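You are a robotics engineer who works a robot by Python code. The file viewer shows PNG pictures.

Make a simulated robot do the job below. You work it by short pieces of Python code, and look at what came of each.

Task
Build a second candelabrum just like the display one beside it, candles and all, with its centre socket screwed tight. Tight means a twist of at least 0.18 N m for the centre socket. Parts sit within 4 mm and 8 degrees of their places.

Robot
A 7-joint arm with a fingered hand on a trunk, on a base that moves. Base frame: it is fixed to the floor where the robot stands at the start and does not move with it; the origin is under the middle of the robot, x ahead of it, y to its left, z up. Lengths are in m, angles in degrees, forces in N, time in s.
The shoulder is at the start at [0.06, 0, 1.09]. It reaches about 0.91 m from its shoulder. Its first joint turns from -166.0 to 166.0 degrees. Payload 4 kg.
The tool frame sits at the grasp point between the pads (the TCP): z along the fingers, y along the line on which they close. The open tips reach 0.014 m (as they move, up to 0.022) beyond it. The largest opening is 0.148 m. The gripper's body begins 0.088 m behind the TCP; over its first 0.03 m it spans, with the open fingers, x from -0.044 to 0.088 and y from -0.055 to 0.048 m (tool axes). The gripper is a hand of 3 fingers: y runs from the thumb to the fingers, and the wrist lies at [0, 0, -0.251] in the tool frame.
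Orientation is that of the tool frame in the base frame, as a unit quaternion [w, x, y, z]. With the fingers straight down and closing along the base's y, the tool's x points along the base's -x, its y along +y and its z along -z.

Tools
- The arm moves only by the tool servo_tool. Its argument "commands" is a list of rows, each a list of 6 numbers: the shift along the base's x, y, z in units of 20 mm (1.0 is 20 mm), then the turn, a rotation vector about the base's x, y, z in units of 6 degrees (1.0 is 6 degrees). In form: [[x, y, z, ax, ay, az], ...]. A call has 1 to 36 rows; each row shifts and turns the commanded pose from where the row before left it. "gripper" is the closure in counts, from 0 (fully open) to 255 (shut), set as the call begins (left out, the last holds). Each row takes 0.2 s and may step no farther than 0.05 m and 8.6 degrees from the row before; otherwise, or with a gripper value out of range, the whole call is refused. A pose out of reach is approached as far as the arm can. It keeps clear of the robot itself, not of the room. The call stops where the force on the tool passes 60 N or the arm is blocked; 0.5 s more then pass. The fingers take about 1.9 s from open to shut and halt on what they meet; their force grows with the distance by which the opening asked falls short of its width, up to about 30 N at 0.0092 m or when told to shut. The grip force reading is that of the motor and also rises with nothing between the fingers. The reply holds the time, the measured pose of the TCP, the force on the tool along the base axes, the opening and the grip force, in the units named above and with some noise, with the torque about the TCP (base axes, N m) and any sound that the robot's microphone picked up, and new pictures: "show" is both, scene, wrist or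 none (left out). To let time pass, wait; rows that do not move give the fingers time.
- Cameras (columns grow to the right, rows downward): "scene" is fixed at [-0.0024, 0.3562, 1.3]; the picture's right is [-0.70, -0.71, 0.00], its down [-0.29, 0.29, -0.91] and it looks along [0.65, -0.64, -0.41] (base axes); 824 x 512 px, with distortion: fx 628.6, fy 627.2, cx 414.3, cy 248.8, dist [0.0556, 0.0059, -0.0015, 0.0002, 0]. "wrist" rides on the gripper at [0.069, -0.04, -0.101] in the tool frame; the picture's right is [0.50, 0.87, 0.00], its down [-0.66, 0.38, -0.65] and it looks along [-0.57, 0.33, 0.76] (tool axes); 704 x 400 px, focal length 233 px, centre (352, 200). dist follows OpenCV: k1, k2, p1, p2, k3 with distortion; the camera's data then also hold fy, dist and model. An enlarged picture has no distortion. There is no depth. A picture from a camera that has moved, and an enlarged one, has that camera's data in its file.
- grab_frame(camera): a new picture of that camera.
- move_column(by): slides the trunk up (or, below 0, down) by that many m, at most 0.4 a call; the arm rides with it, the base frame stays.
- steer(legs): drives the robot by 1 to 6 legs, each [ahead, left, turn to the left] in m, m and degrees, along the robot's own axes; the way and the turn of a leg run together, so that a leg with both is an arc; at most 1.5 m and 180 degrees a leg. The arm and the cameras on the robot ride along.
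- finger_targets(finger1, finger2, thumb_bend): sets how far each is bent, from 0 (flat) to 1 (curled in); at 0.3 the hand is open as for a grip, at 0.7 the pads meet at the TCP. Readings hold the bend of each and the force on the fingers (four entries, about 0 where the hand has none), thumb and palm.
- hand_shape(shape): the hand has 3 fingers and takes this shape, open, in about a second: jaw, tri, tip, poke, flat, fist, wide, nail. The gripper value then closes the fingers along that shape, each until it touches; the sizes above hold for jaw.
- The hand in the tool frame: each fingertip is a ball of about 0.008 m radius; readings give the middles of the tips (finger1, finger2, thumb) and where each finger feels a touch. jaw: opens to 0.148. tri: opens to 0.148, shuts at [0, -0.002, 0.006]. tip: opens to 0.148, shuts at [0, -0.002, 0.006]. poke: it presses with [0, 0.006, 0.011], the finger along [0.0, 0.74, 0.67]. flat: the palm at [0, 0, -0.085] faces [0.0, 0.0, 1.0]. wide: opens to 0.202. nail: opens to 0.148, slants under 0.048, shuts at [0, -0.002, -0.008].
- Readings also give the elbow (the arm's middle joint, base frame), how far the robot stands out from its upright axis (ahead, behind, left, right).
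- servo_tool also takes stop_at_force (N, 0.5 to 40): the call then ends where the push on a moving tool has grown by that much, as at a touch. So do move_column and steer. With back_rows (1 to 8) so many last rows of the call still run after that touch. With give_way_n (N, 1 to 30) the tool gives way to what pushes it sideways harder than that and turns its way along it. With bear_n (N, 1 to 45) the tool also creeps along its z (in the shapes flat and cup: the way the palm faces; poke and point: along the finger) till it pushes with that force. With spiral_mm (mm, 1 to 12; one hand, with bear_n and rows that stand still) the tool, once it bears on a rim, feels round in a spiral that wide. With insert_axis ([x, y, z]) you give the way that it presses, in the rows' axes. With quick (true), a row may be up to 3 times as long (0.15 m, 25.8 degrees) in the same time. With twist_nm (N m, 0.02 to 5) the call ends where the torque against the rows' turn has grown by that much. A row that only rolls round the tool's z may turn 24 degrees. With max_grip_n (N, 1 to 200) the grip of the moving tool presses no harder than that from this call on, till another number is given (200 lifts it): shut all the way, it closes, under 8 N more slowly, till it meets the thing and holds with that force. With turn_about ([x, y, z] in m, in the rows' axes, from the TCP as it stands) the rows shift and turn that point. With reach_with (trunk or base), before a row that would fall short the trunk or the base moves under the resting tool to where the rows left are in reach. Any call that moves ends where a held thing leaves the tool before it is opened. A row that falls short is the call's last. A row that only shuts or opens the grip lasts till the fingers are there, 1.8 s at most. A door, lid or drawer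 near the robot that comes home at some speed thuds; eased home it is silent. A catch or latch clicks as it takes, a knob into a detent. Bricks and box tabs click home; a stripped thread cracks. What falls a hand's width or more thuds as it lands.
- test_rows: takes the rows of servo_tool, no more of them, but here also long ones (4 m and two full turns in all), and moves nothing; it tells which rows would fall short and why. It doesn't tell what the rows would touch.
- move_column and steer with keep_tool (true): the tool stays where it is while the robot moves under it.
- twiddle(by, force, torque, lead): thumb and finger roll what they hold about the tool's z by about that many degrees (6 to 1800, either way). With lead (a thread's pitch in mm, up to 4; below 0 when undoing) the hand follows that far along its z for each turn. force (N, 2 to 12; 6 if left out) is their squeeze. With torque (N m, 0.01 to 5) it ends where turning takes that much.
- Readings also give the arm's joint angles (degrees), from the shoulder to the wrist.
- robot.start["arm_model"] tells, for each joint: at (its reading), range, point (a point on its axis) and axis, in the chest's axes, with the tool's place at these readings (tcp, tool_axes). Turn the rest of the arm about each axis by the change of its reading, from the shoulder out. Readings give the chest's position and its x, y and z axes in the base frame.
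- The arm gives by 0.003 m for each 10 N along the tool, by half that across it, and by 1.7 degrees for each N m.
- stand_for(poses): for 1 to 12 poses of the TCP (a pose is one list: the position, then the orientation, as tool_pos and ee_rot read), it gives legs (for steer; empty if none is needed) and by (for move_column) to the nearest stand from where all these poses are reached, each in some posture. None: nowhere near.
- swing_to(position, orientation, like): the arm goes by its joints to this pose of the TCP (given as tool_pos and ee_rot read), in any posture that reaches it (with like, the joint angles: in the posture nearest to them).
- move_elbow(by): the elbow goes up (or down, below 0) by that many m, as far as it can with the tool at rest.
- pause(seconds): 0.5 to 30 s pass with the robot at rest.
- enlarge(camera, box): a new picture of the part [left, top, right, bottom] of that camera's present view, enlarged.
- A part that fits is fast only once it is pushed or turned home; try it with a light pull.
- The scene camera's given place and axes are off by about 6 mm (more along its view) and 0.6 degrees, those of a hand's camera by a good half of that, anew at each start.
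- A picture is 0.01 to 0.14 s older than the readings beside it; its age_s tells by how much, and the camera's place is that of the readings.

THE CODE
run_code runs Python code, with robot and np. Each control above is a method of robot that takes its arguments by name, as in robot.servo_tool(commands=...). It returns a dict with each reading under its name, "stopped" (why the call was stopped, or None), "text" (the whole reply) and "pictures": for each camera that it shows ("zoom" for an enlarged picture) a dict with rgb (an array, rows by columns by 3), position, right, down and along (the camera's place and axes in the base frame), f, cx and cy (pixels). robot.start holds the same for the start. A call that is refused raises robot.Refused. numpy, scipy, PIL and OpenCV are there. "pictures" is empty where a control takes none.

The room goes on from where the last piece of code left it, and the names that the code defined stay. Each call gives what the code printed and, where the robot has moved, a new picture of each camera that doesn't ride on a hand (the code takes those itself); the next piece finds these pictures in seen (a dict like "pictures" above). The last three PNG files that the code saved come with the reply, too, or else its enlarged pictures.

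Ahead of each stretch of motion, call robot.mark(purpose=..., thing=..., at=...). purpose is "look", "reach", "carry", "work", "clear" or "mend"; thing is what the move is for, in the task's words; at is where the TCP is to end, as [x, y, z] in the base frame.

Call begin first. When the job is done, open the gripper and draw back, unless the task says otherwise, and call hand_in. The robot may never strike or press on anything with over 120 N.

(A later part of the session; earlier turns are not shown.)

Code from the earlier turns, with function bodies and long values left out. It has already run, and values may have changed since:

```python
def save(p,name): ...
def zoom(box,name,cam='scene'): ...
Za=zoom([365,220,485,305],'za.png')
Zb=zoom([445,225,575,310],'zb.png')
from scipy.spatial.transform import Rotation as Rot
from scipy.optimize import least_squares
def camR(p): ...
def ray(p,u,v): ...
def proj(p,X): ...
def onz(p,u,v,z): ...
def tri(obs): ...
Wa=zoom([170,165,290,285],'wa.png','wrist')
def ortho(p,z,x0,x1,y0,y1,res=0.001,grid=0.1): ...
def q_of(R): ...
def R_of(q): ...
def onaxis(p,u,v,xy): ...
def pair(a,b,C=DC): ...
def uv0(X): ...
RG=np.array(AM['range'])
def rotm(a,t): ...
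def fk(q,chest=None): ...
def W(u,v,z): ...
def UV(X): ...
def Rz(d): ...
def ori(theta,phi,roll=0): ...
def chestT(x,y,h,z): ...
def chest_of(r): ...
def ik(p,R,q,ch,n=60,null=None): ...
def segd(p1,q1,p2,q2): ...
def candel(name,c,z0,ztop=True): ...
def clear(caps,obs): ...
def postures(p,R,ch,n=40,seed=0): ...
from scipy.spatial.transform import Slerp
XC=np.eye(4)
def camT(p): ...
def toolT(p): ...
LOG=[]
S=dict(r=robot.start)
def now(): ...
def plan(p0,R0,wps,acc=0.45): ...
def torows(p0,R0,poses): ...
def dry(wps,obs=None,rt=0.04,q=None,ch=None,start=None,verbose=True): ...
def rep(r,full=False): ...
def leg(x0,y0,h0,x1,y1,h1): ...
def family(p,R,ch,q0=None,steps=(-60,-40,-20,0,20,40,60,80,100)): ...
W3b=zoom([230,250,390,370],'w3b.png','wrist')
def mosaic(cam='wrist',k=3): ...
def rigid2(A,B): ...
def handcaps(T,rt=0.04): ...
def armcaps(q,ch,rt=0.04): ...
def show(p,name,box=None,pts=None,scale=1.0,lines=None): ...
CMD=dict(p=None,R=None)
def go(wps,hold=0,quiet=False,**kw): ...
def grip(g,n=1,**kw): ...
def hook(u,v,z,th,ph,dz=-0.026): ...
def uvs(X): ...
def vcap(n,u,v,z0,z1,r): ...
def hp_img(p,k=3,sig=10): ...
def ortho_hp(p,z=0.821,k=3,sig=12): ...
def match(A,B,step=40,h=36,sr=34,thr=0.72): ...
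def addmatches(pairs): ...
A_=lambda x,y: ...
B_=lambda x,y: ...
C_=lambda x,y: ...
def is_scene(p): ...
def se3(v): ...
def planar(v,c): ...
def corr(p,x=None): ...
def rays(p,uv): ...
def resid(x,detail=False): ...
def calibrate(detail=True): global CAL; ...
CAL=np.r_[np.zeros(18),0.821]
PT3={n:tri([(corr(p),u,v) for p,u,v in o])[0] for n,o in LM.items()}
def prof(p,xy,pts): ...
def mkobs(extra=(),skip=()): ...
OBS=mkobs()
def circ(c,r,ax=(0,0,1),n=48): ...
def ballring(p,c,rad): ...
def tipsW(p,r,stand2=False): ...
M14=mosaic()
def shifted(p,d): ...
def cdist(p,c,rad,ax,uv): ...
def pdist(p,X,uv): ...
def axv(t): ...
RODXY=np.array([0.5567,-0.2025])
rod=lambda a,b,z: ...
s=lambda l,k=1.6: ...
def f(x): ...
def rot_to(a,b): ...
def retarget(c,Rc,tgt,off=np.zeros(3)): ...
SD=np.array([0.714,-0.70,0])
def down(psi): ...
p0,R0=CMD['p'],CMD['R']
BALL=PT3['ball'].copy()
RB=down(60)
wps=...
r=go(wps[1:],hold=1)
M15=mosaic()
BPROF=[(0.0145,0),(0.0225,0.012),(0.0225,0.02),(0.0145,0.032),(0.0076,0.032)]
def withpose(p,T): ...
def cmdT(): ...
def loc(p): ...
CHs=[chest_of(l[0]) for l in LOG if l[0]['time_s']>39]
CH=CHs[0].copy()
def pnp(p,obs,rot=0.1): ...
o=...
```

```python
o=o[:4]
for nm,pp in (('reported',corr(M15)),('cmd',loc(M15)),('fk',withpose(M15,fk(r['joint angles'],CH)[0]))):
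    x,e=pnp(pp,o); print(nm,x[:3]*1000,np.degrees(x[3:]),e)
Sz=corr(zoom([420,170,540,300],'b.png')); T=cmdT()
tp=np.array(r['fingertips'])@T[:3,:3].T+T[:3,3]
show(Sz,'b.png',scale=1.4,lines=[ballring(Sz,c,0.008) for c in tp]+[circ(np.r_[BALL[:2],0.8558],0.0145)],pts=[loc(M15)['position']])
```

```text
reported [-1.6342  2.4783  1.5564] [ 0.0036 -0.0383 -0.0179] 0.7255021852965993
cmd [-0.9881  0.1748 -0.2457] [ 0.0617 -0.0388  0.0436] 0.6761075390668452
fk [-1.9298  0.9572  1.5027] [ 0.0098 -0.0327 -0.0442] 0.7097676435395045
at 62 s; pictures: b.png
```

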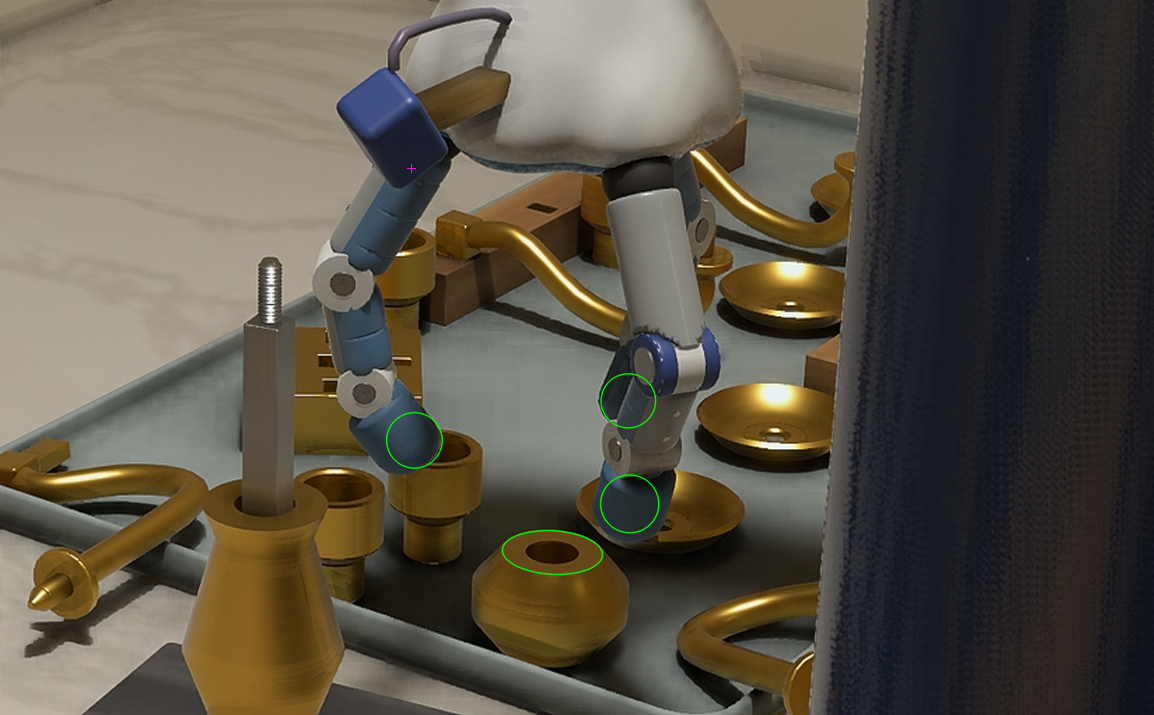

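```python
CMD['p']=CMD['p']+[-0.001,0.0002,-0.0002]
def rep(r,full=False):
    S['r']=r; p,R=now(); LOG.append((r,p,R))
    print('t',r['time_s'],'stop',(r['stopped'] or '')[:90],'| uv',UV(p).round(4),'F',r.get('mean force',r['force']),'T',r['wrist_torque'],'gap',r['finger_gap'],'grip',r['grip_force'],'ff',[r['finger forces'][i] for i in (0,1,4,5)],'\n  q',r['joint angles'],'tips',r['fingertips'],'touch',r.get('touch'))
    known={'stopped','time_s','tool_pos','ee_rot','force','wrist_torque','finger_gap','grip_force','shape','bend','finger forces','fingertips','joint angles','elbow','trunk travel left (down, up)','robot x, y, heading','stands out','chest position','chest axes','pictures','text','touch','mean force',"joints allow a turn about the tool's z of"}
    ex={k:v for k,v in r.items() if k not in known and not k.startswith('stopped')}
    if ex: print('  extra',ex)
    if full: print(r['text'])
    return r
def meas(r): return (now()[0]+np.array(r['tool_pos'])+fk(r['joint angles'],CHz(r))[0][:3,3])/3
def CHz(r):
    c=CH.copy(); z=r['chest position'][2]
    if abs(z-c[2,3])>0.004: c[2,3]=z
    return c
OFF=dict(d=np.zeros(3))   # commanded minus measured, in free air
def go(wps,hold=0,**kw):
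    p0,R0=CMD['p'],CMD['R']; poses=plan(p0,R0,wps); rows=torows(p0,R0,poses)+[[0]*6]*hold
    while rows:
        r=robot.servo_tool(commands=rows[:36],**kw); rows=rows[36:]
        if r['stopped']: break
    rep(r); m=meas(r); p,R=now()
    if r['stopped']:
        P=[(p0,R0)]+poses; best=None
        for (a,Ra),(b,Rb) in zip(P[:-1],P[1:]):
            t=np.clip((m+OFF['d']-a)@(b-a)/max((b-a)@(b-a),1e-12),0,1); c=a+t*(b-a); d=np.linalg.norm(c-m-OFF['d'])
            if best is None or d<best[0]: best=(d,c,Slerp([0,1],Rot.from_matrix([Ra,Rb]))(t).as_matrix())
        CMD['p'],CMD['R']=best[1],best[2]; print('  stopped at',UV(CMD['p']),'short of the end by mm',((poses[-1][0]-CMD['p'])*1000).round(1))
    elif 'bear_n' in kw or 'give_way_n' in kw:
        CMD['p'],CMD['R']=m+OFF['d'],poses[-1][1]; print('  moved beyond rows by mm',((CMD['p']-poses[-1][0])*1000).round(1))
    else:
        CMD['p'],CMD['R']=poses[-1]; e=CMD['p']-m
        print('  cmd-meas mm',(e*1000).round(1),'deg',np.degrees(Rot.from_matrix(R@CMD['R'].T).as_rotvec()).round(2))
        if np.linalg.norm(e-OFF['d'])<0.004: OFF['d']=0.5*OFF['d']+0.5*e
    return r
def dry(wps,obs=None,rt=0.04,q=None,ch=None,start=None,verbose=True):
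    p0,R0=start or (CMD['p'],CMD['R']); poses=plan(p0,R0,wps); q=np.array(S['r']['joint angles']) if q is None else q; ch=CHz(S['r']) if ch is None else ch
    worst=(9,);em=0;qs=[]
    for p,R in poses:
        q,e=ik(p,R,q,ch); em=max(em,e); qs.append(q); worst=min(worst,clear(armcaps(q,ch,rt),OBS if obs is None else obs))
    qs=np.array(qs)
    if verbose:
        print('rows',len(poses),'ikerr %.4f'%em,'clear',float(worst[0]),worst[1:],'q_end',q.round(0),'elbow',UV(fk(q,ch)[1][3]).round(3),'margin',np.minimum(qs-RG[:,0],RG[:,1]-qs).min(0).round(0),'maxstep',np.abs(np.diff(qs,axis=0)).max().round(0) if len(qs)>1 else 0)
        if start is None and len(poses)<=36: print(' test:',robot.test_rows(commands=torows(p0,R0,poses))['text'].split('fingertips')[0].strip())
    return q
GB=np.r_[BALL[:2],0.8468]
r=go([(GB,RB,0.1)])
r=grip(255,max_grip_n=11)
zb=loc(zoom([250,110,450,250],'a.png','wrist')); show(zb,'a.png',scale=1.3,lines=[circ(np.r_[BALL[:2],0.8238+z],r_) for r_,z in BPROF[2:]])
```

```text
t 62.9 stop  | uv [ 0.1025 -0.0314  0.8455] F [-0.4, 0.2, -0.2] T [-0.04, 0.02, -0.02] gap 0.0664 grip 0.0 ff [0.0, 0.1, 0.1, 0.0] 
  q [67.3, 72.1, 79.1, 116.9, 102.1, -72.5, -133.0] tips [[0.0358, 0.0203, 0.006], [-0.0348, 0.0213, 0.0055], [-0.0003, -0.0416, 0.0055]] touch None
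  cmd-meas mm [-1.   0.4  0.4] deg [0.39 0.01 0.2 ]
t 64.6 stop  | uv [ 0.1024 -0.0315  0.8456] F [-0.12, -0.11, 0.21] T [0.0, 0.04, -0.01] gap 0.0386 grip 11.2 ff [8.5, 9.1, 9.5, 0.0] 
  q [67.3, 72.1, 79.2, 117.0, 102.0, -72.6, -133.0] tips [[0.0243, 0.014, 0.0056], [-0.0262, 0.0147, 0.005], [0.0002, -0.0241, 0.0057]] touch [[0.0196, 0.0133, 0.0061], [-0.0211, 0.0139, 0.0046], [0.0003, -0.0175, 0.0063]]
at 65 s; pictures: scene, a.png
```

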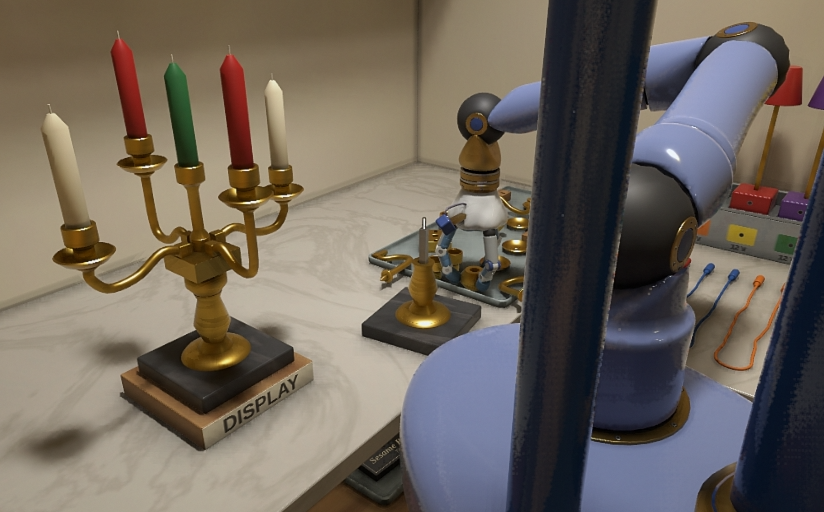

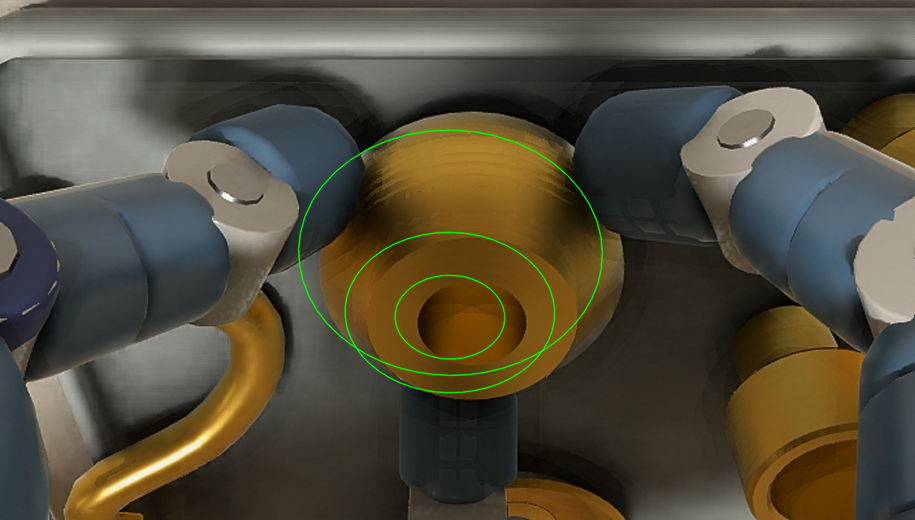

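```python
def ccenter(t):
    t=np.array(t)[:,:2]; A=2*(t[1:]-t[0]); b=(t[1:]**2).sum(1)-(t[0]**2).sum(); c=np.linalg.solve(A,b); return c,np.linalg.norm(t[0]-c)
def toT(X): return CMD['R'].T@(np.array(X)-CMD['p'])
def toW(x): return CMD['R']@np.array(x)+CMD['p']
print(ccenter(r['fingertips']),toT(onz(zb,472/1.3,323/1.3,0.8558)))
bT=np.array([-0.0003,0.0033,0.023])
RB2=down(45)
tgt=lambda z,R,bT:np.r_[RODXY,z]-R@bT
wps=[(GB+[0,0,0.05],RB,0.15,0.03),(W(0.1,0.03,1.04),down(52),0.22,0.04),(tgt(1.012,RB2,bT),RB2,0.2,0.008),(tgt(0.982,RB2,bT),RB2,0.05)]
dry(wps,rt=0.028,obs=mkobs(skip=('rod',)))
robot.mark(purpose='carry',thing='ball-shaped stem piece',at=[float(x) for x in tgt(0.9245,RB2,bT)])
r=go(wps,hold=2)
Wz=loc(zoom([250,60,450,250],'a.png','wrist')); Sz=corr(zoom([385,185,465,270],'b.png'))
def ballines(): 
    b=toW(bT); ax=-CMD['R'][:,2]; return [circ(b+ax*z,r_,ax) for r_,z in BPROF]
def sq(z,h=0.005): return np.array([rod(a*h,b*h,z) for a,b in ((1,1),(1,-1),(-1,-1),(-1,1),(1,1))])
rodl=lambda:[sq(0.9737),sq(0.9245),circ(np.r_[RODXY,0.9245],0.016),circ(np.r_[RODXY,0.840],0.036),sq(0.84,0.0645)]
show(Wz,'a.png',scale=1.5,lines=ballines()[3:]+rodl()); show(Sz,'b.png',scale=1.4,lines=ballines()+rodl())
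```

```text
(array([-0.0011,  0.0034]), np.float64(0.027526455656468038)) [ 0.0009  0.003  -0.009 ]
rows 12 ikerr 0.0000 clear 0.0796 ('cam', 'Dcandle') q_end [  66.   51.  102.  126.  129.  -76. -104.] elbow [-0.19  -0.024  1.31 ] margin [93. 47. 41. 21. 32. 30. 38.] maxstep 7.0
 test: every row is in reach
t 67.5 stop  | uv [0.1005 0.1149 1.0029] F [0.97, -1.03, 0.48] T [0.01, 0.0, -0.02] gap 0.0387 grip 11.9 ff [9.8, 9.8, 7.6, 0.0] 
  q [65.3, 50.9, 101.8, 125.3, 128.8, -76.5, -104.6] tips [[0.0241, 0.0148, 0.0055], [-0.0262, 0.0147, 0.005], [0.0005, -0.0231, 0.0052]] touch [[0.0188, 0.0127, 0.0045], [-0.0204, 0.0131, 0.0052], [0.0004, -0.0175, 0.0058]]
  cmd-meas mm [-1.5 -0.1  1.4] deg [0.08 0.22 0.3 ]
at 68 s; pictures: scene, a.png, b.png
```

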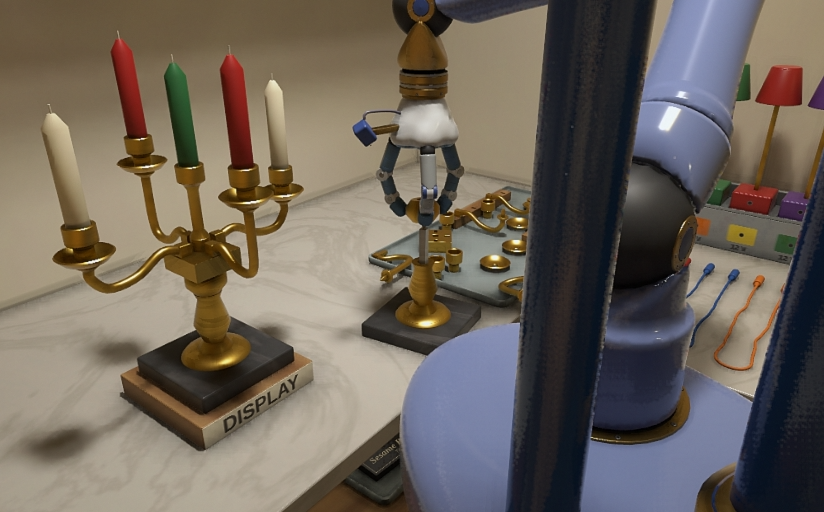

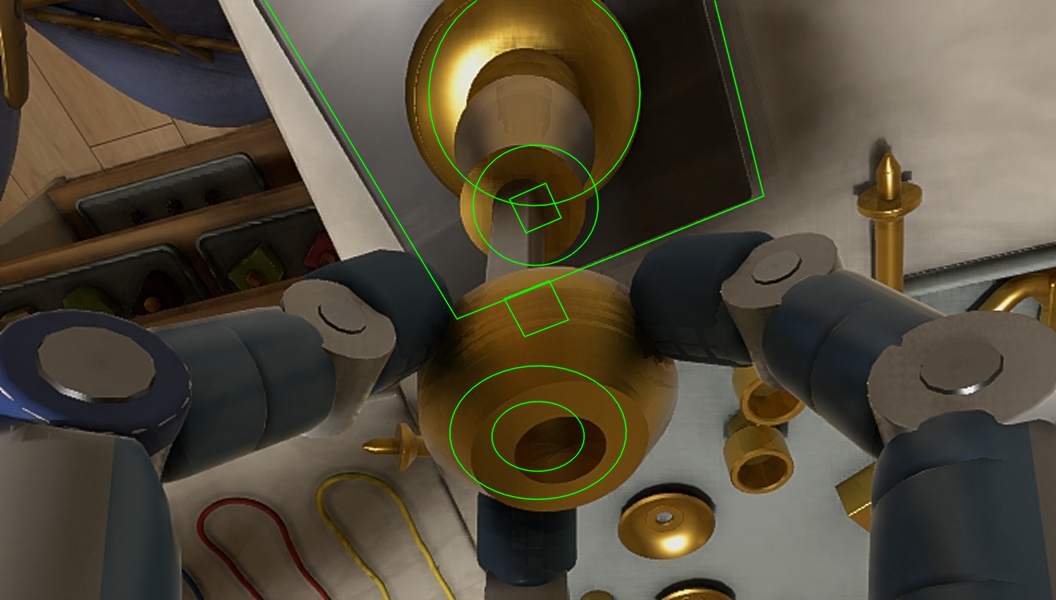

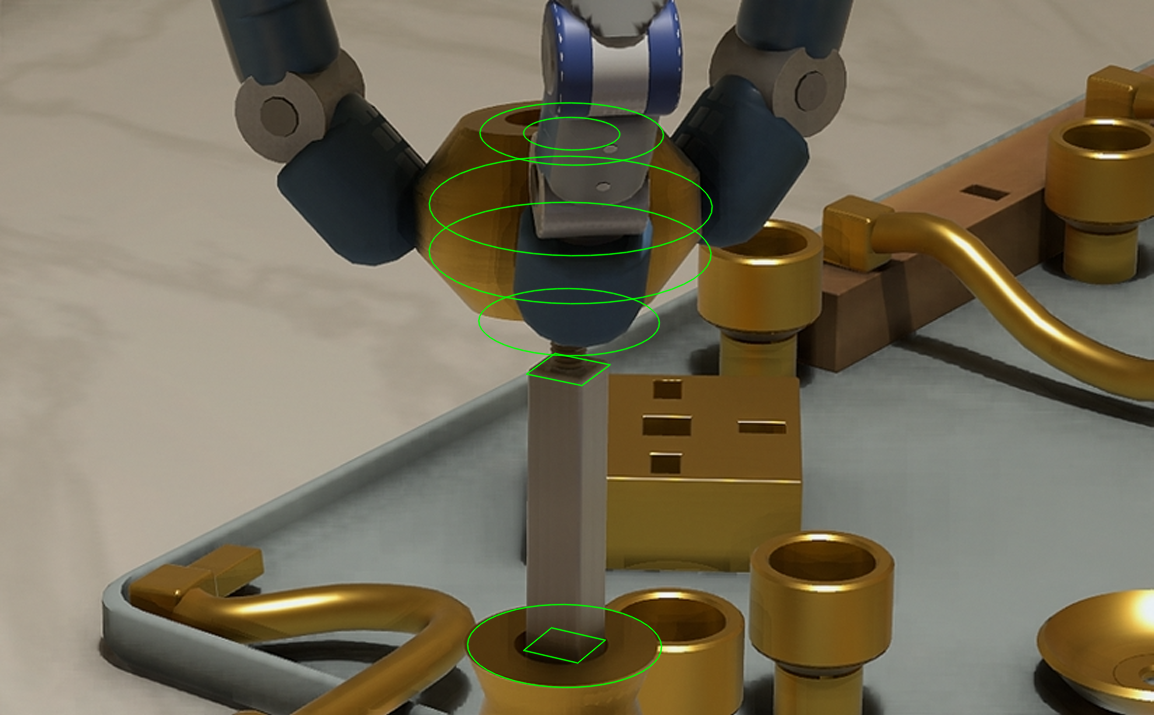

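```python
M16=mosaic(); M16c=loc(M16)
show(M16c,'a.png',box=[700,50,1500,850],scale=1.4)
show(M14,'b.png',box=[600,380,1400,1000],scale=1.4)
```

```text
at 68 s; pictures: a.png, b.png
```

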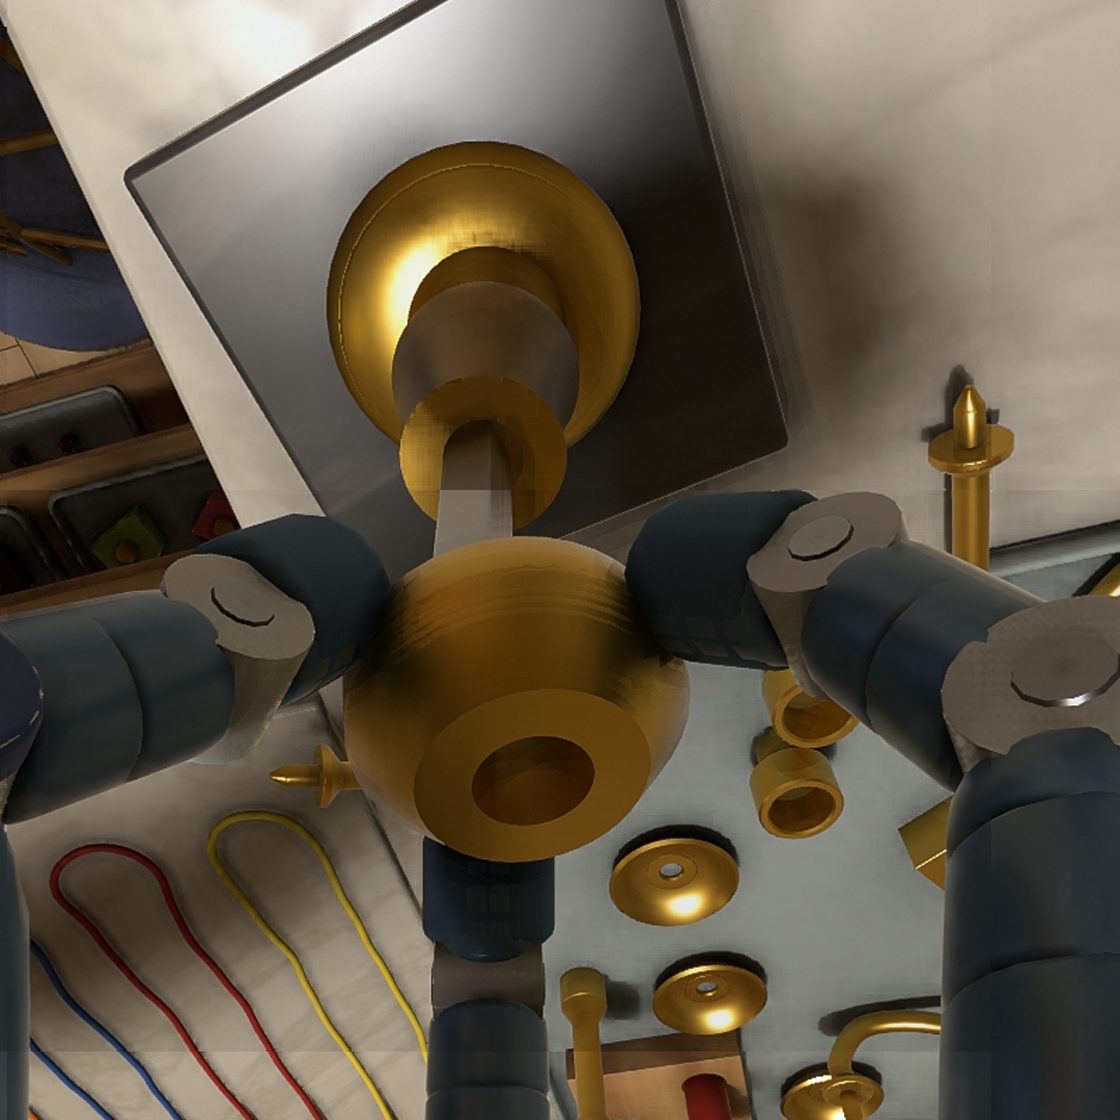

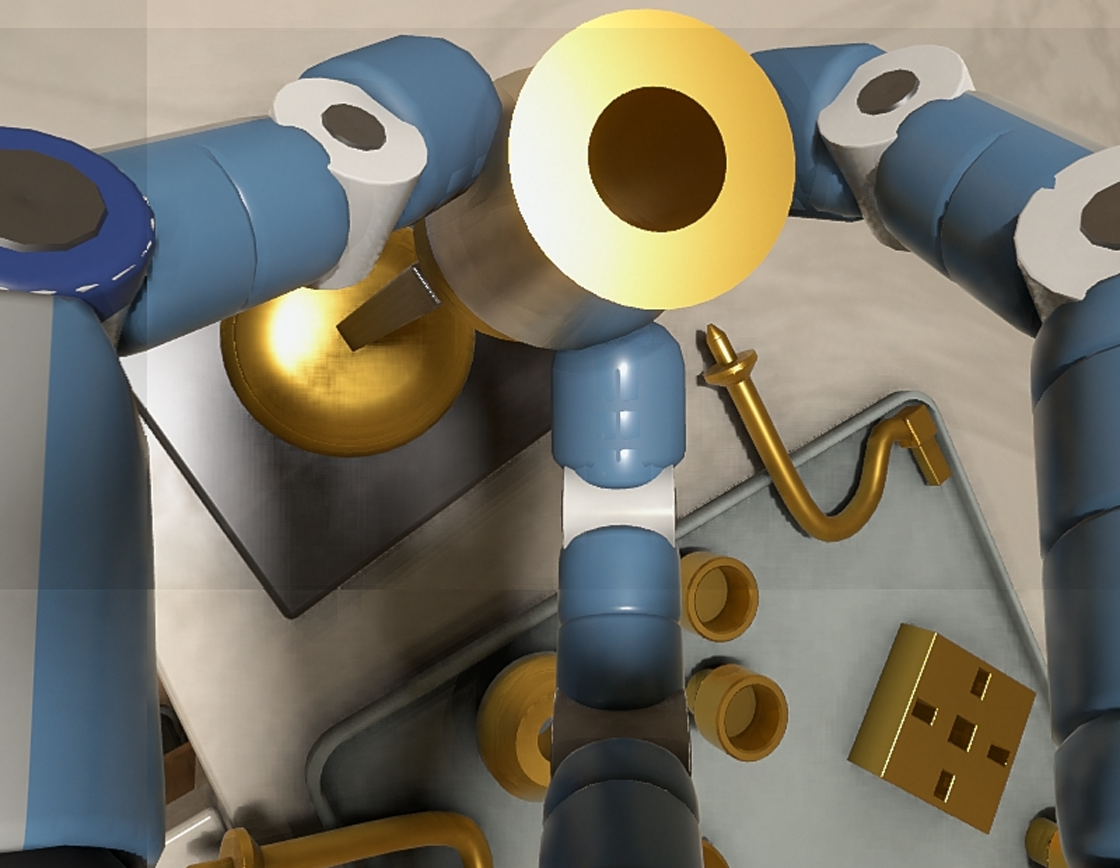

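```python
def moved(p,x):
    R=Rot.from_rotvec(x[3:6]).as_matrix(); return dict(p)|dict(position=np.array(p['position'])+x[:3],right=R@p['right'],down=R@p['down'],along=R@p['along'])
m=lambda l:np.array(l,float)/1.4+[700,50]; s4=lambda l:np.array(l,float)/1.4
def f(x):
    w=moved(M16c,x[:6]); rc=np.r_[x[6:8],x[8]]; c=x[9:12]; ax=axv(x[12:14]); Z=[0,0,1]; o=[]
    for n,uv in (('tipA',(968,385)),('tipB',(270,776)),('pan1',(672,870)),('pan2',(707,988)),('sB',(800,803))): o.append(pdist(w,PT3[n],m(uv))*0.6)
    o+=[cdist(w,rc,0.016,Z,m([(399,457),(567,457),(483,377),(425,518),(542,515)])),cdist(Sz,rc,0.016,Z,s4([(468,646),(662,646),(565,687)])),pdist(Sz,rc+[0,0,0.0492],s4((568,369)))*[1,0.3]]
    o+=[cdist(w,c+ax*0.032,0.0145,ax,m([(414,786),(649,768),(548,688),(522,861)])),cdist(w,c+ax*0.032,0.0076,ax,m([(472,786),(594,773),(540,736),(528,824)])),cdist(w,c+ax*0.012,0.0225,ax,m([(512,536),(420,570),(600,558)])),cdist(w,c+ax*0.02,0.0225,ax,m([(344,715),(689,697)]))]
    o+=[cdist(Sz,c+ax*0.032,0.0145,ax,s4([(461,120),(520,101)])),cdist(Sz,c+ax*0.02,0.0225,ax,s4([(417,200),(700,195)])),cdist(Sz,c+ax*0.012,0.0225,ax,s4([(417,245),(700,240)])),cdist(Sz,c,0.0145,ax,s4([(480,310),(520,321)]))]
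    o+=[x[:3]*0.1,x[3:6]*0.06]
    return np.concatenate(o)*1000
r_=least_squares(f,np.r_[np.zeros(6),RODXY,0.9245,RODXY,0.982,0,0],x_scale=0.001); x=r_.x
print('hand off mm',x[:3]*1000,np.degrees(x[3:6]),'rod',x[6:9],'ball bottom',x[9:12],'tilt',np.degrees(x[12:14]),'\n',r_.fun.round(1))
```

```text
hand off mm [-0.2595  1.7798  0.7837] [ 0.1328 -0.1493  0.1123] rod [ 0.5538 -0.1997  0.9267] ball bottom [ 0.556  -0.2004  0.9846] tilt [ 7.8849 -3.7534] 
 [ 0.1 -0.1 -0.5  0.3  0.2 -0.1  0.2 -0.6 -0.2  1.  -0.   0.1 -0.   0.4  0.   0.  -0.1  0.1  0.2 -0.1  0.3  0.2  0.4  0.1  0.1  0.   0.1 -0.1  0.3 -0.4 -0.6
  0.3  0.8  0.5 -0.2  0.3  0.9  0.4  0.2 -0.5 -1.7 -0.   0.2  0.1  0.1 -0.2  0.1]
at 68 s; pictures: none, as the robot has not moved
```

```python
RODXY=x[6:8].copy(); BU=UV(RODXY); ZV=x[8]; ZSQ=ZV+0.0492; ZST=ZSQ+0.017; ZF=0.8422
CMD['p']=CMD['p']+x[:3]+np.cross(x[3:6],CMD['p']-M16c['position']); print(x[:3]+np.cross(x[3:6],CMD['p']-M16c['position']))
Rc=rot_to(axv(x[12:14]),[0,0,1]); c=x[9:12].copy(); bT=toT(c); aT=CMD['R'].T@axv(x[12:14])
p1,R1=retarget(c,Rc,np.r_[RODXY,0.985])
robot.mark(purpose='mend',thing='ball-shaped stem piece',at=[float(v) for v in p1])
r=go([(p1,R1,0.1)],hold=2)
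def lines_held(prof_,bT,aT):
    b=toW(bT); ax=CMD['R']@aT; return [circ(b+ax*z,r_,ax) for r_,z in prof_]
rodl=lambda:[sq(ZSQ),circ(np.r_[RODXY,ZV],0.016),sq(ZF,0.064)]
Wz=loc(zoom([250,60,450,250],'a.png','wrist')); Sz=corr(zoom([385,185,465,270],'b.png'))
show(Wz,'a.png',scale=1.5,lines=lines_held(BPROF[3:],bT,aT)+rodl()); show(Sz,'b.png',scale=1.4,lines=lines_held(BPROF,bT,aT)+rodl())
```

```text
[0.0001 0.002  0.0006]
t 68.9 stop  | uv [0.0948 0.1169 1.0042] F [-0.33, 0.06, -2.05] T [-0.02, 0.03, 0.03] gap 0.0382 grip 11.1 ff [10.6, 10.6, 7.4, 0.0] 
  q [71.2, 49.1, 107.7, 133.0, 123.3, -70.7, -99.3] tips [[0.0256, 0.014, 0.0051], [-0.0262, 0.0147, 0.005], [0.0003, -0.0229, 0.0054]] touch [[0.0201, 0.0128, 0.0049], [-0.0203, 0.0132, 0.0043], [-0.0002, -0.0184, 0.0062]]
  cmd-meas mm [-1.3  2.5  1.1] deg [0.22 0.1  0.31]
at 69 s; pictures: scene, a.png, b.png
```

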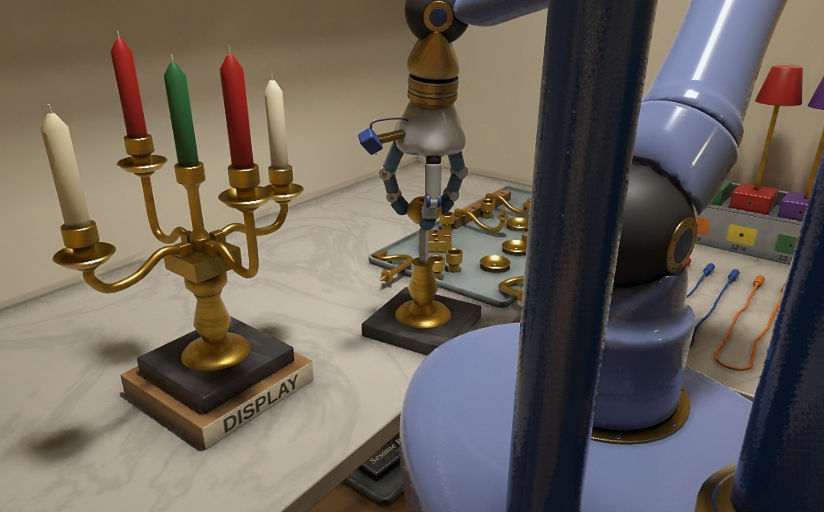

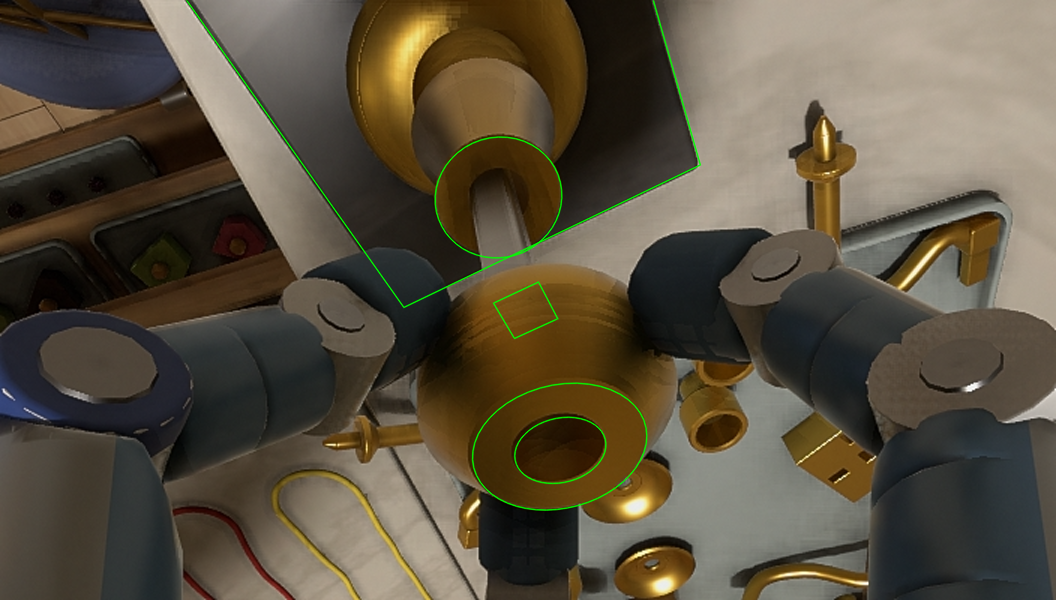

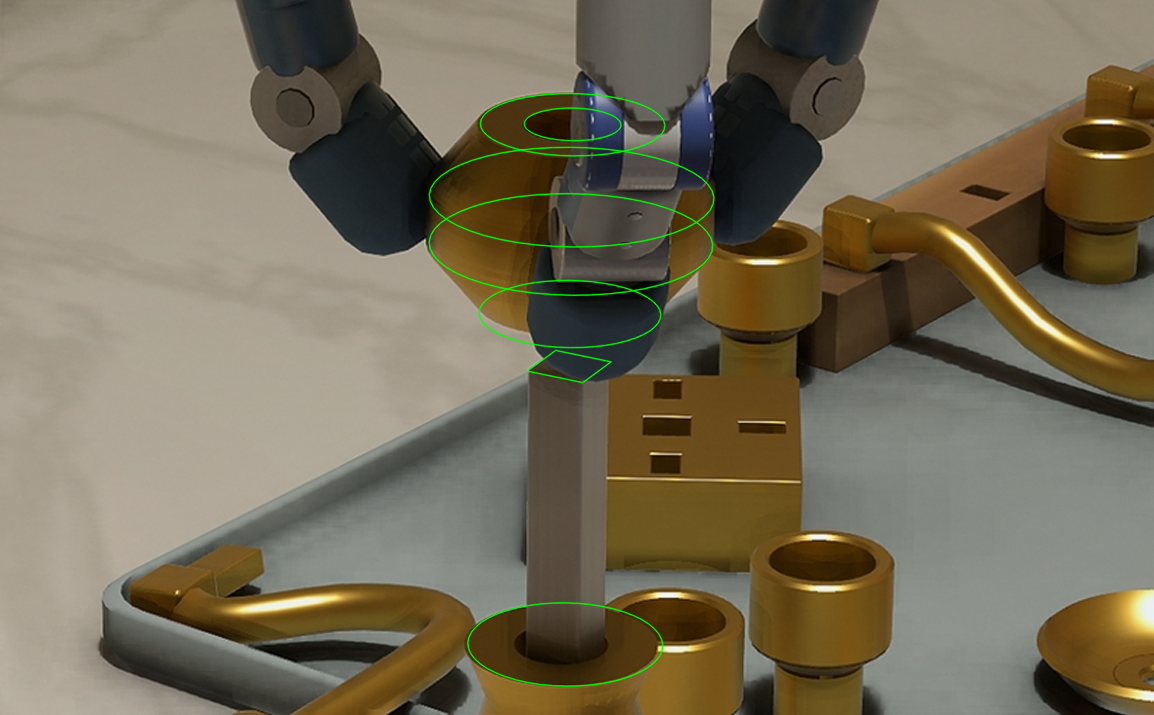

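```python
p,R=CMD['p'],CMD['R']
robot.mark(purpose='carry',thing='ball-shaped stem piece',at=[float(v) for v in p+[0,0,ZV-0.985]])
r=go([(p+[0,0,0.9235-0.985],R,0.025)],stop_at_force=3.5)
Sz=corr(zoom([380,205,470,295],'b.png'))
```

```text
t 70.4 stop stopped in row 5: the force on the tool changed by as much as was asked; the commanded pos | uv [0.0959 0.1159 0.9921] F [0.2, -0.4, -2.0] T [0.02, 0.03, -0.01] gap 0.0388 grip 10.8 ff [11.3, 11.1, 7.0, 0.0] 
  q [70.5, 49.1, 105.7, 134.5, 121.2, -68.7, -97.9] tips [[0.0243, 0.0143, 0.0051], [-0.0262, 0.0147, 0.005], [0.0006, -0.0229, 0.0058]] touch [[0.0197, 0.0136, 0.0048], [-0.0207, 0.0141, 0.0049], [-0.0001, -0.017, 0.0031]]
  stopped at [0.0946 0.1192 0.9922] short of the end by mm [  0.    0.  -48.3]
at 70 s; pictures: scene, b.png
```

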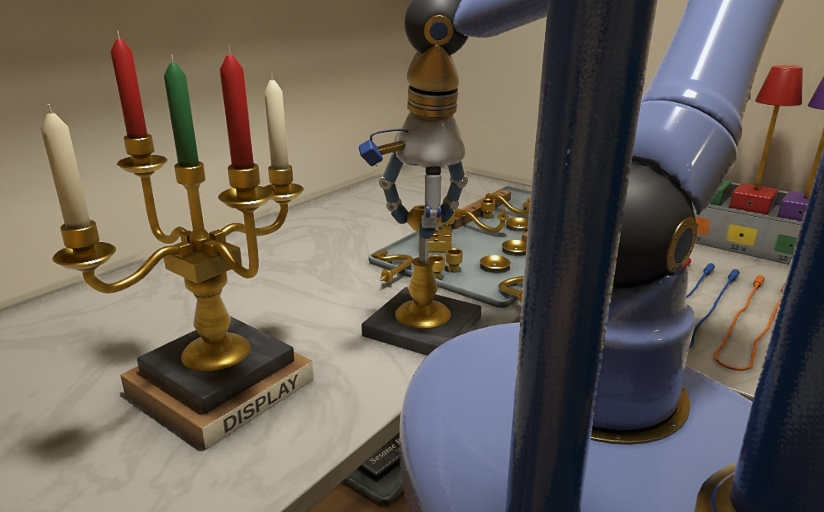

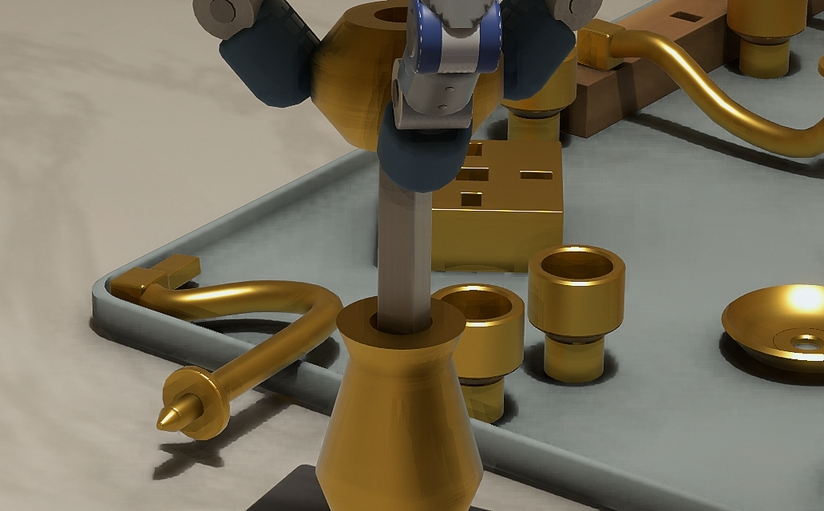

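```python
Wz=loc(zoom([250,60,450,250],'a.png','wrist')); Sz=corr(zoom([385,185,465,270],'b.png'))
show(Wz,'a.png',scale=1.5,lines=lines_held(BPROF[3:],bT,aT)+rodl()); show(Sz,'b.png',scale=1.4,lines=lines_held(BPROF,bT,aT)+rodl()); print(toW(bT),ZSQ)
```

```text
[ 0.5538 -0.1997  0.9718] 0.9758719168701496
at 70 s; pictures: a.png, b.png
```

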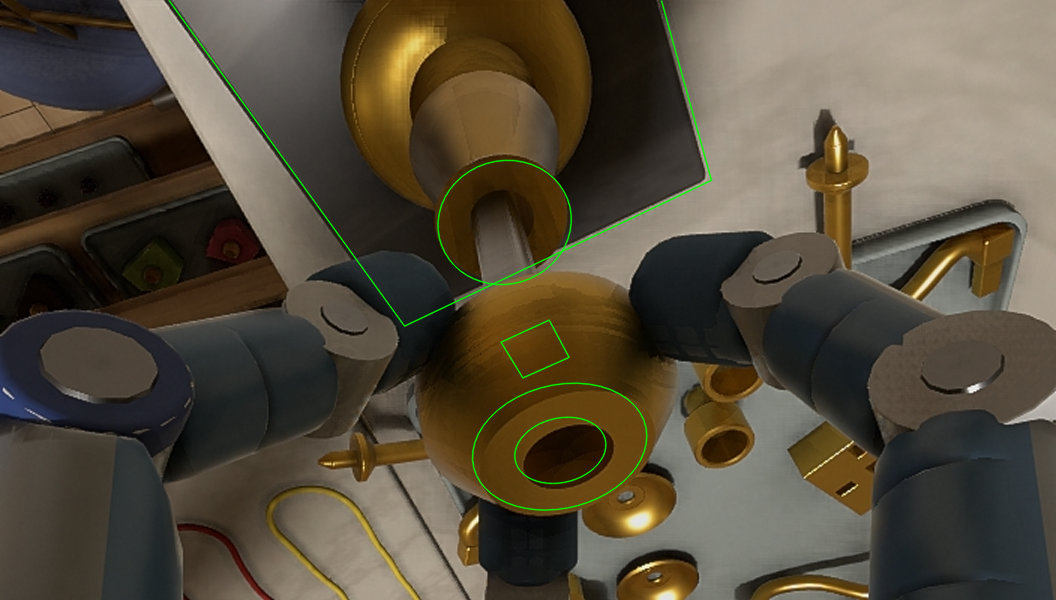

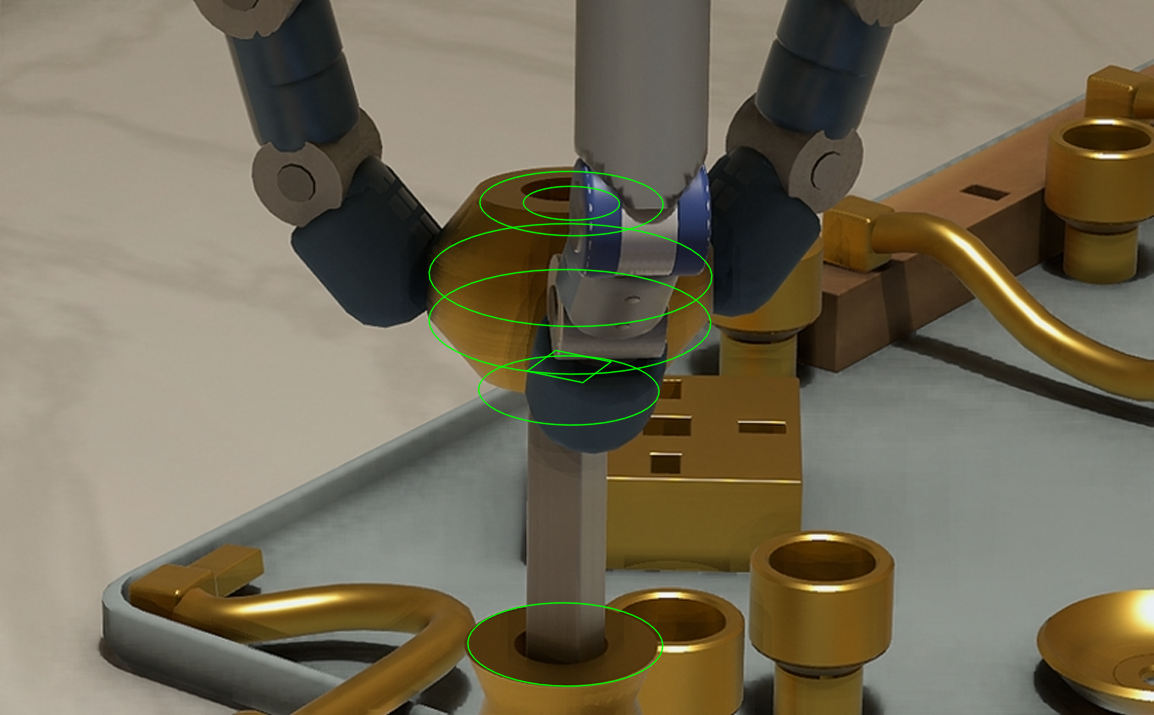

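```python
p,R=CMD['p'],CMD['R']
r=go([(p-SD*0.0008+[0,0,-0.004],R,0.02,0.001),(p-SD*0.0008+[0,0,0.922-0.9718],R,0.025)],stop_at_force=6)
Sz=corr(zoom([380,205,470,295],'b.png'))
```

```text
t 73.0 stop  | uv [0.096  0.1158 0.942 ] F [-1.1, 1.9, 0.8] T [-0.06, -0.05, 0.0] gap 0.038 grip 11.2 ff [11.7, 10.9, 5.9, 0.0] 
  q [66.3, 49.5, 96.3, 138.5, 113.5, -62.1, -92.8] tips [[0.0239, 0.0139, 0.0046], [-0.0256, 0.0156, 0.005], [0.0004, -0.0241, 0.0061]] touch [[0.0197, 0.0128, 0.0049], [-0.02, 0.0134, 0.0055], [-0.0004, -0.019, 0.0025]]
  cmd-meas mm [-1.1  2.8 -0.1] deg [-0.18 -0.17  0.3 ]
at 73 s; pictures: scene, b.png
```

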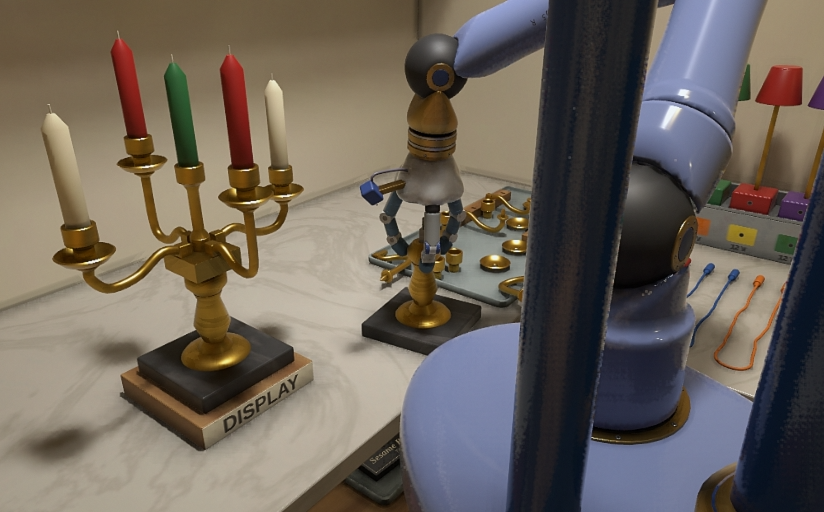

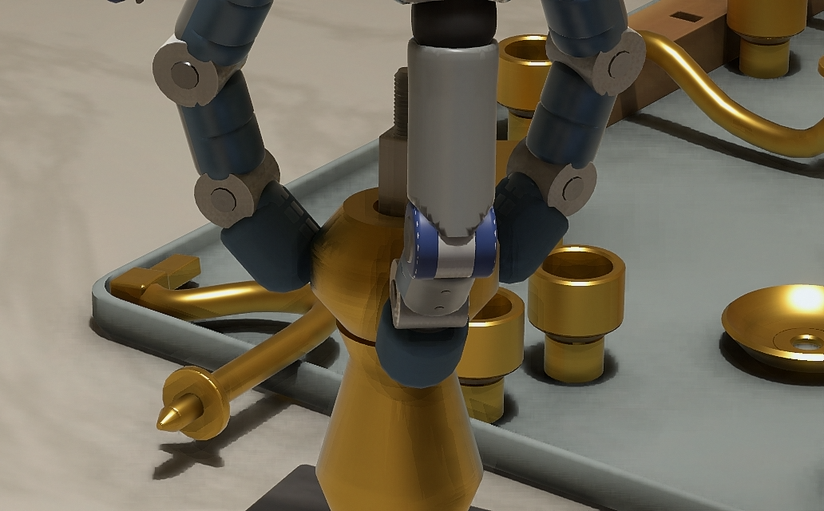

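```python
HUBC=(PT3['huby']+PT3['hubY'])/2; print(UV(HUBC))
RH=down(34.7-90); p,R=CMD['p'],CMD['R']
wps=[(p+[0,0,0.004],R,0.008,0.002),(p+[0,0,0.085],R,0.15,0.025),(W(0.21,-0.06,1.0),down(-20),0.22,0.05),(np.r_[HUBC[:2],0.895],RH,0.22)]
dry(wps,rt=0.052,obs=mkobs(skip=('rod',)))
robot.mark(purpose='clear',thing='ball-shaped stem piece',at=[float(v) for v in wps[1][0]])
r=grip(105)
robot.mark(purpose='reach',thing='square hub',at=[float(v) for v in np.r_[HUBC[:2],0.844]])
r=go(wps[1:],hold=1)
M17=loc(mosaic()); 
def hubl(c,yaw,z,h=0.0292,R=np.eye(3)):
    Q=R@Rz(yaw); f=lambda a,b:np.r_[c[:2],z]+Q@[a,b,0]
    rect=lambda x0,y0,a,b:np.array([f(x0+i*a,y0+j*b) for i,j in ((1,1),(1,-1),(-1,-1),(-1,1),(1,1))])
    return [rect(0,0,h,h),rect(0,0,0.0055,0.0055),rect(0.0205,0,0.005,0.0035),rect(-0.0205,0,0.005,0.0035),rect(0,0.0205,0.0035,0.005),rect(0,-0.0205,0.0035,0.005)]
show(M17,'a.png',box=[600,100,1500,800],scale=1.3,lines=hubl(HUBC,34.7+8.45,0.8465))
```

```text
[ 0.2472 -0.126   0.8468]
rows 22 ikerr 0.0000 clear 0.0448 ('f1', 'arm1') q_end [ 39.  64.  58.  71. 127. -73. -45.] elbow [-0.058 -0.041  1.222] margin [92. 54. 37.  8. 35. 37. 73.] maxstep 6.0
 test: every row is in reach
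t 74.5 stop  | uv [0.0961 0.1167 0.9408] F [-0.57, 0.32, 0.44] T [0.01, -0.02, 0.0] gap 0.0878 grip 0.0 ff [0.0, 0.0, 0.0, 0.0] 
  q [66.1, 49.6, 96.0, 138.4, 113.4, -62.0, -92.9] tips [[0.0451, 0.0261, 0.0059], [-0.0452, 0.0261, 0.0062], [-0.0001, -0.0512, 0.006]] touch None
t 78.9 stop  | uv [ 0.2482 -0.1291  0.8938] F [-0.9, -0.1, -0.1] T [0.0, -0.01, 0.0] gap 0.0878 grip 0.2 ff [0.0, 0.0, 0.0, 0.0] 
  q [38.5, 64.4, 58.6, 69.8, 126.1, -73.0, -44.9] tips [[0.0451, 0.0261, 0.0059], [-0.0452, 0.0261, 0.0062], [-0.0001, -0.0515, 0.0056]] touch None
  cmd-meas mm [-1.7  3.2  0.8] deg [-0.48 -0.1   0.02]
at 79 s; pictures: scene, a.png
```

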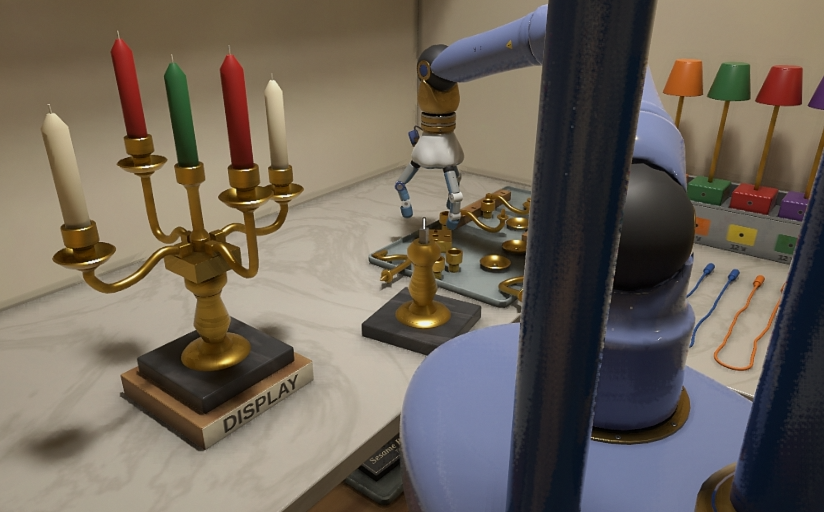

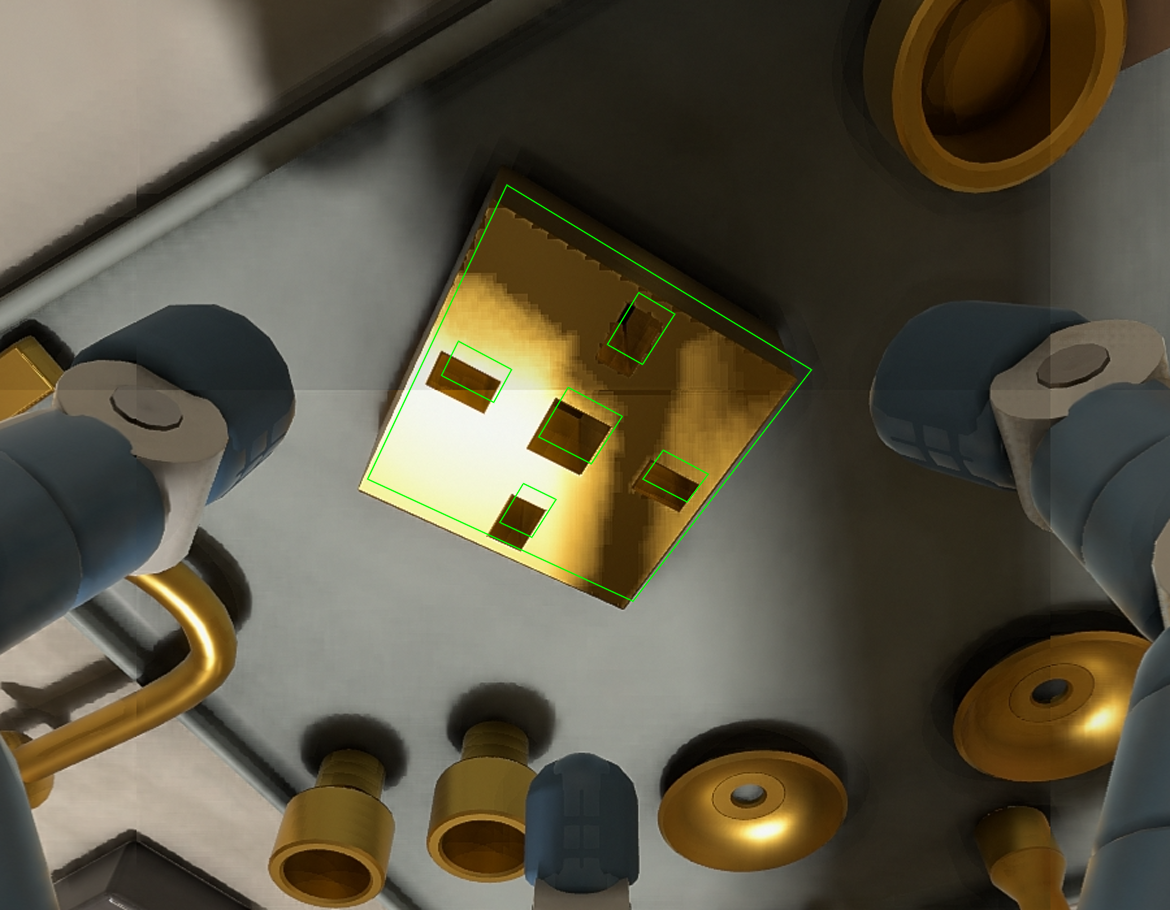

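```python
def relocate(p,obs,rot=0.25,apply=True):
    x,e=pnp(p,obs,rot); d=x[:3]+np.cross(x[3:],CMD['p']-p['position'])
    print('relocate: tcp shift mm',(d*1000).round(1),'rot',np.degrees(x[3:]).round(2),'worst mm',round(e,2))
    if apply:
        CMD['p']=CMD['p']+d; OFF['d']=OFF['d']+d
    return moved(p,x)
m=lambda l:np.array(l,float)/1.3+[600,100]
M17r=relocate(M17,[(PT3['hubx'],m((489,207))),(PT3['huby'],m((797,381))),(PT3['hubY'],m((358,489))),(PT3['pan1'],m((749,795))),(PT3['pan2'],m((1051,691))),(PT3['sA'],m((327,872)))])
cs_=np.array([onz(M17r,*m(p),0.8463) for p in [(489,207),(797,381),(625,609),(358,489)]]); HUBC=cs_.mean(0)
print(UV(HUBC),[np.linalg.norm(cs_[i]-cs_[i-1]).round(4) for i in range(4)])
HY=np.mean([(np.degrees(np.arctan2(*(cs_[i]-cs_[i-1])[1::-1])))%90 for i in range(4)]); print('yaw',HY,HY-8.45)
for nm,l in dict(hole=[(558,398),(613,426),(582,473),(527,446)],slotL=[(443,351),(501,380),(486,413),(426,384)],slotB=[(514,494),(546,510),(523,549),(490,534)]).items():
    print(nm,[(Rz(-HY)@(onz(M17r,*m(p),0.8463)-HUBC)*1000)[:2].round(1) for p in l])
```

```text
relocate: tcp shift mm [ 1.8 -3.   0.5] rot [-0.01 -0.08 -0.36] worst mm 0.85
[ 0.2471 -0.1261  0.8463] [np.float64(0.0574), np.float64(0.0588), np.float64(0.0584), np.float64(0.0591)]
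yaw 43.3549084781737 34.904908478173695
hole [array([ 5.3, -6.1]), array([-5.9, -6.2]), array([-5.7,  5. ]), array([5.8, 5. ])]
slotL [array([26.3, -4. ]), array([15.5, -4.2]), array([15.1,  2.8]), array([26.6,  2.9])]
slotB [array([ 3.4, 15.3]), array([-3.6, 15.5]), array([-3.8, 25.9]), array([ 3.5, 25.8])]
at 79 s; pictures: none, as the robot has not moved
```

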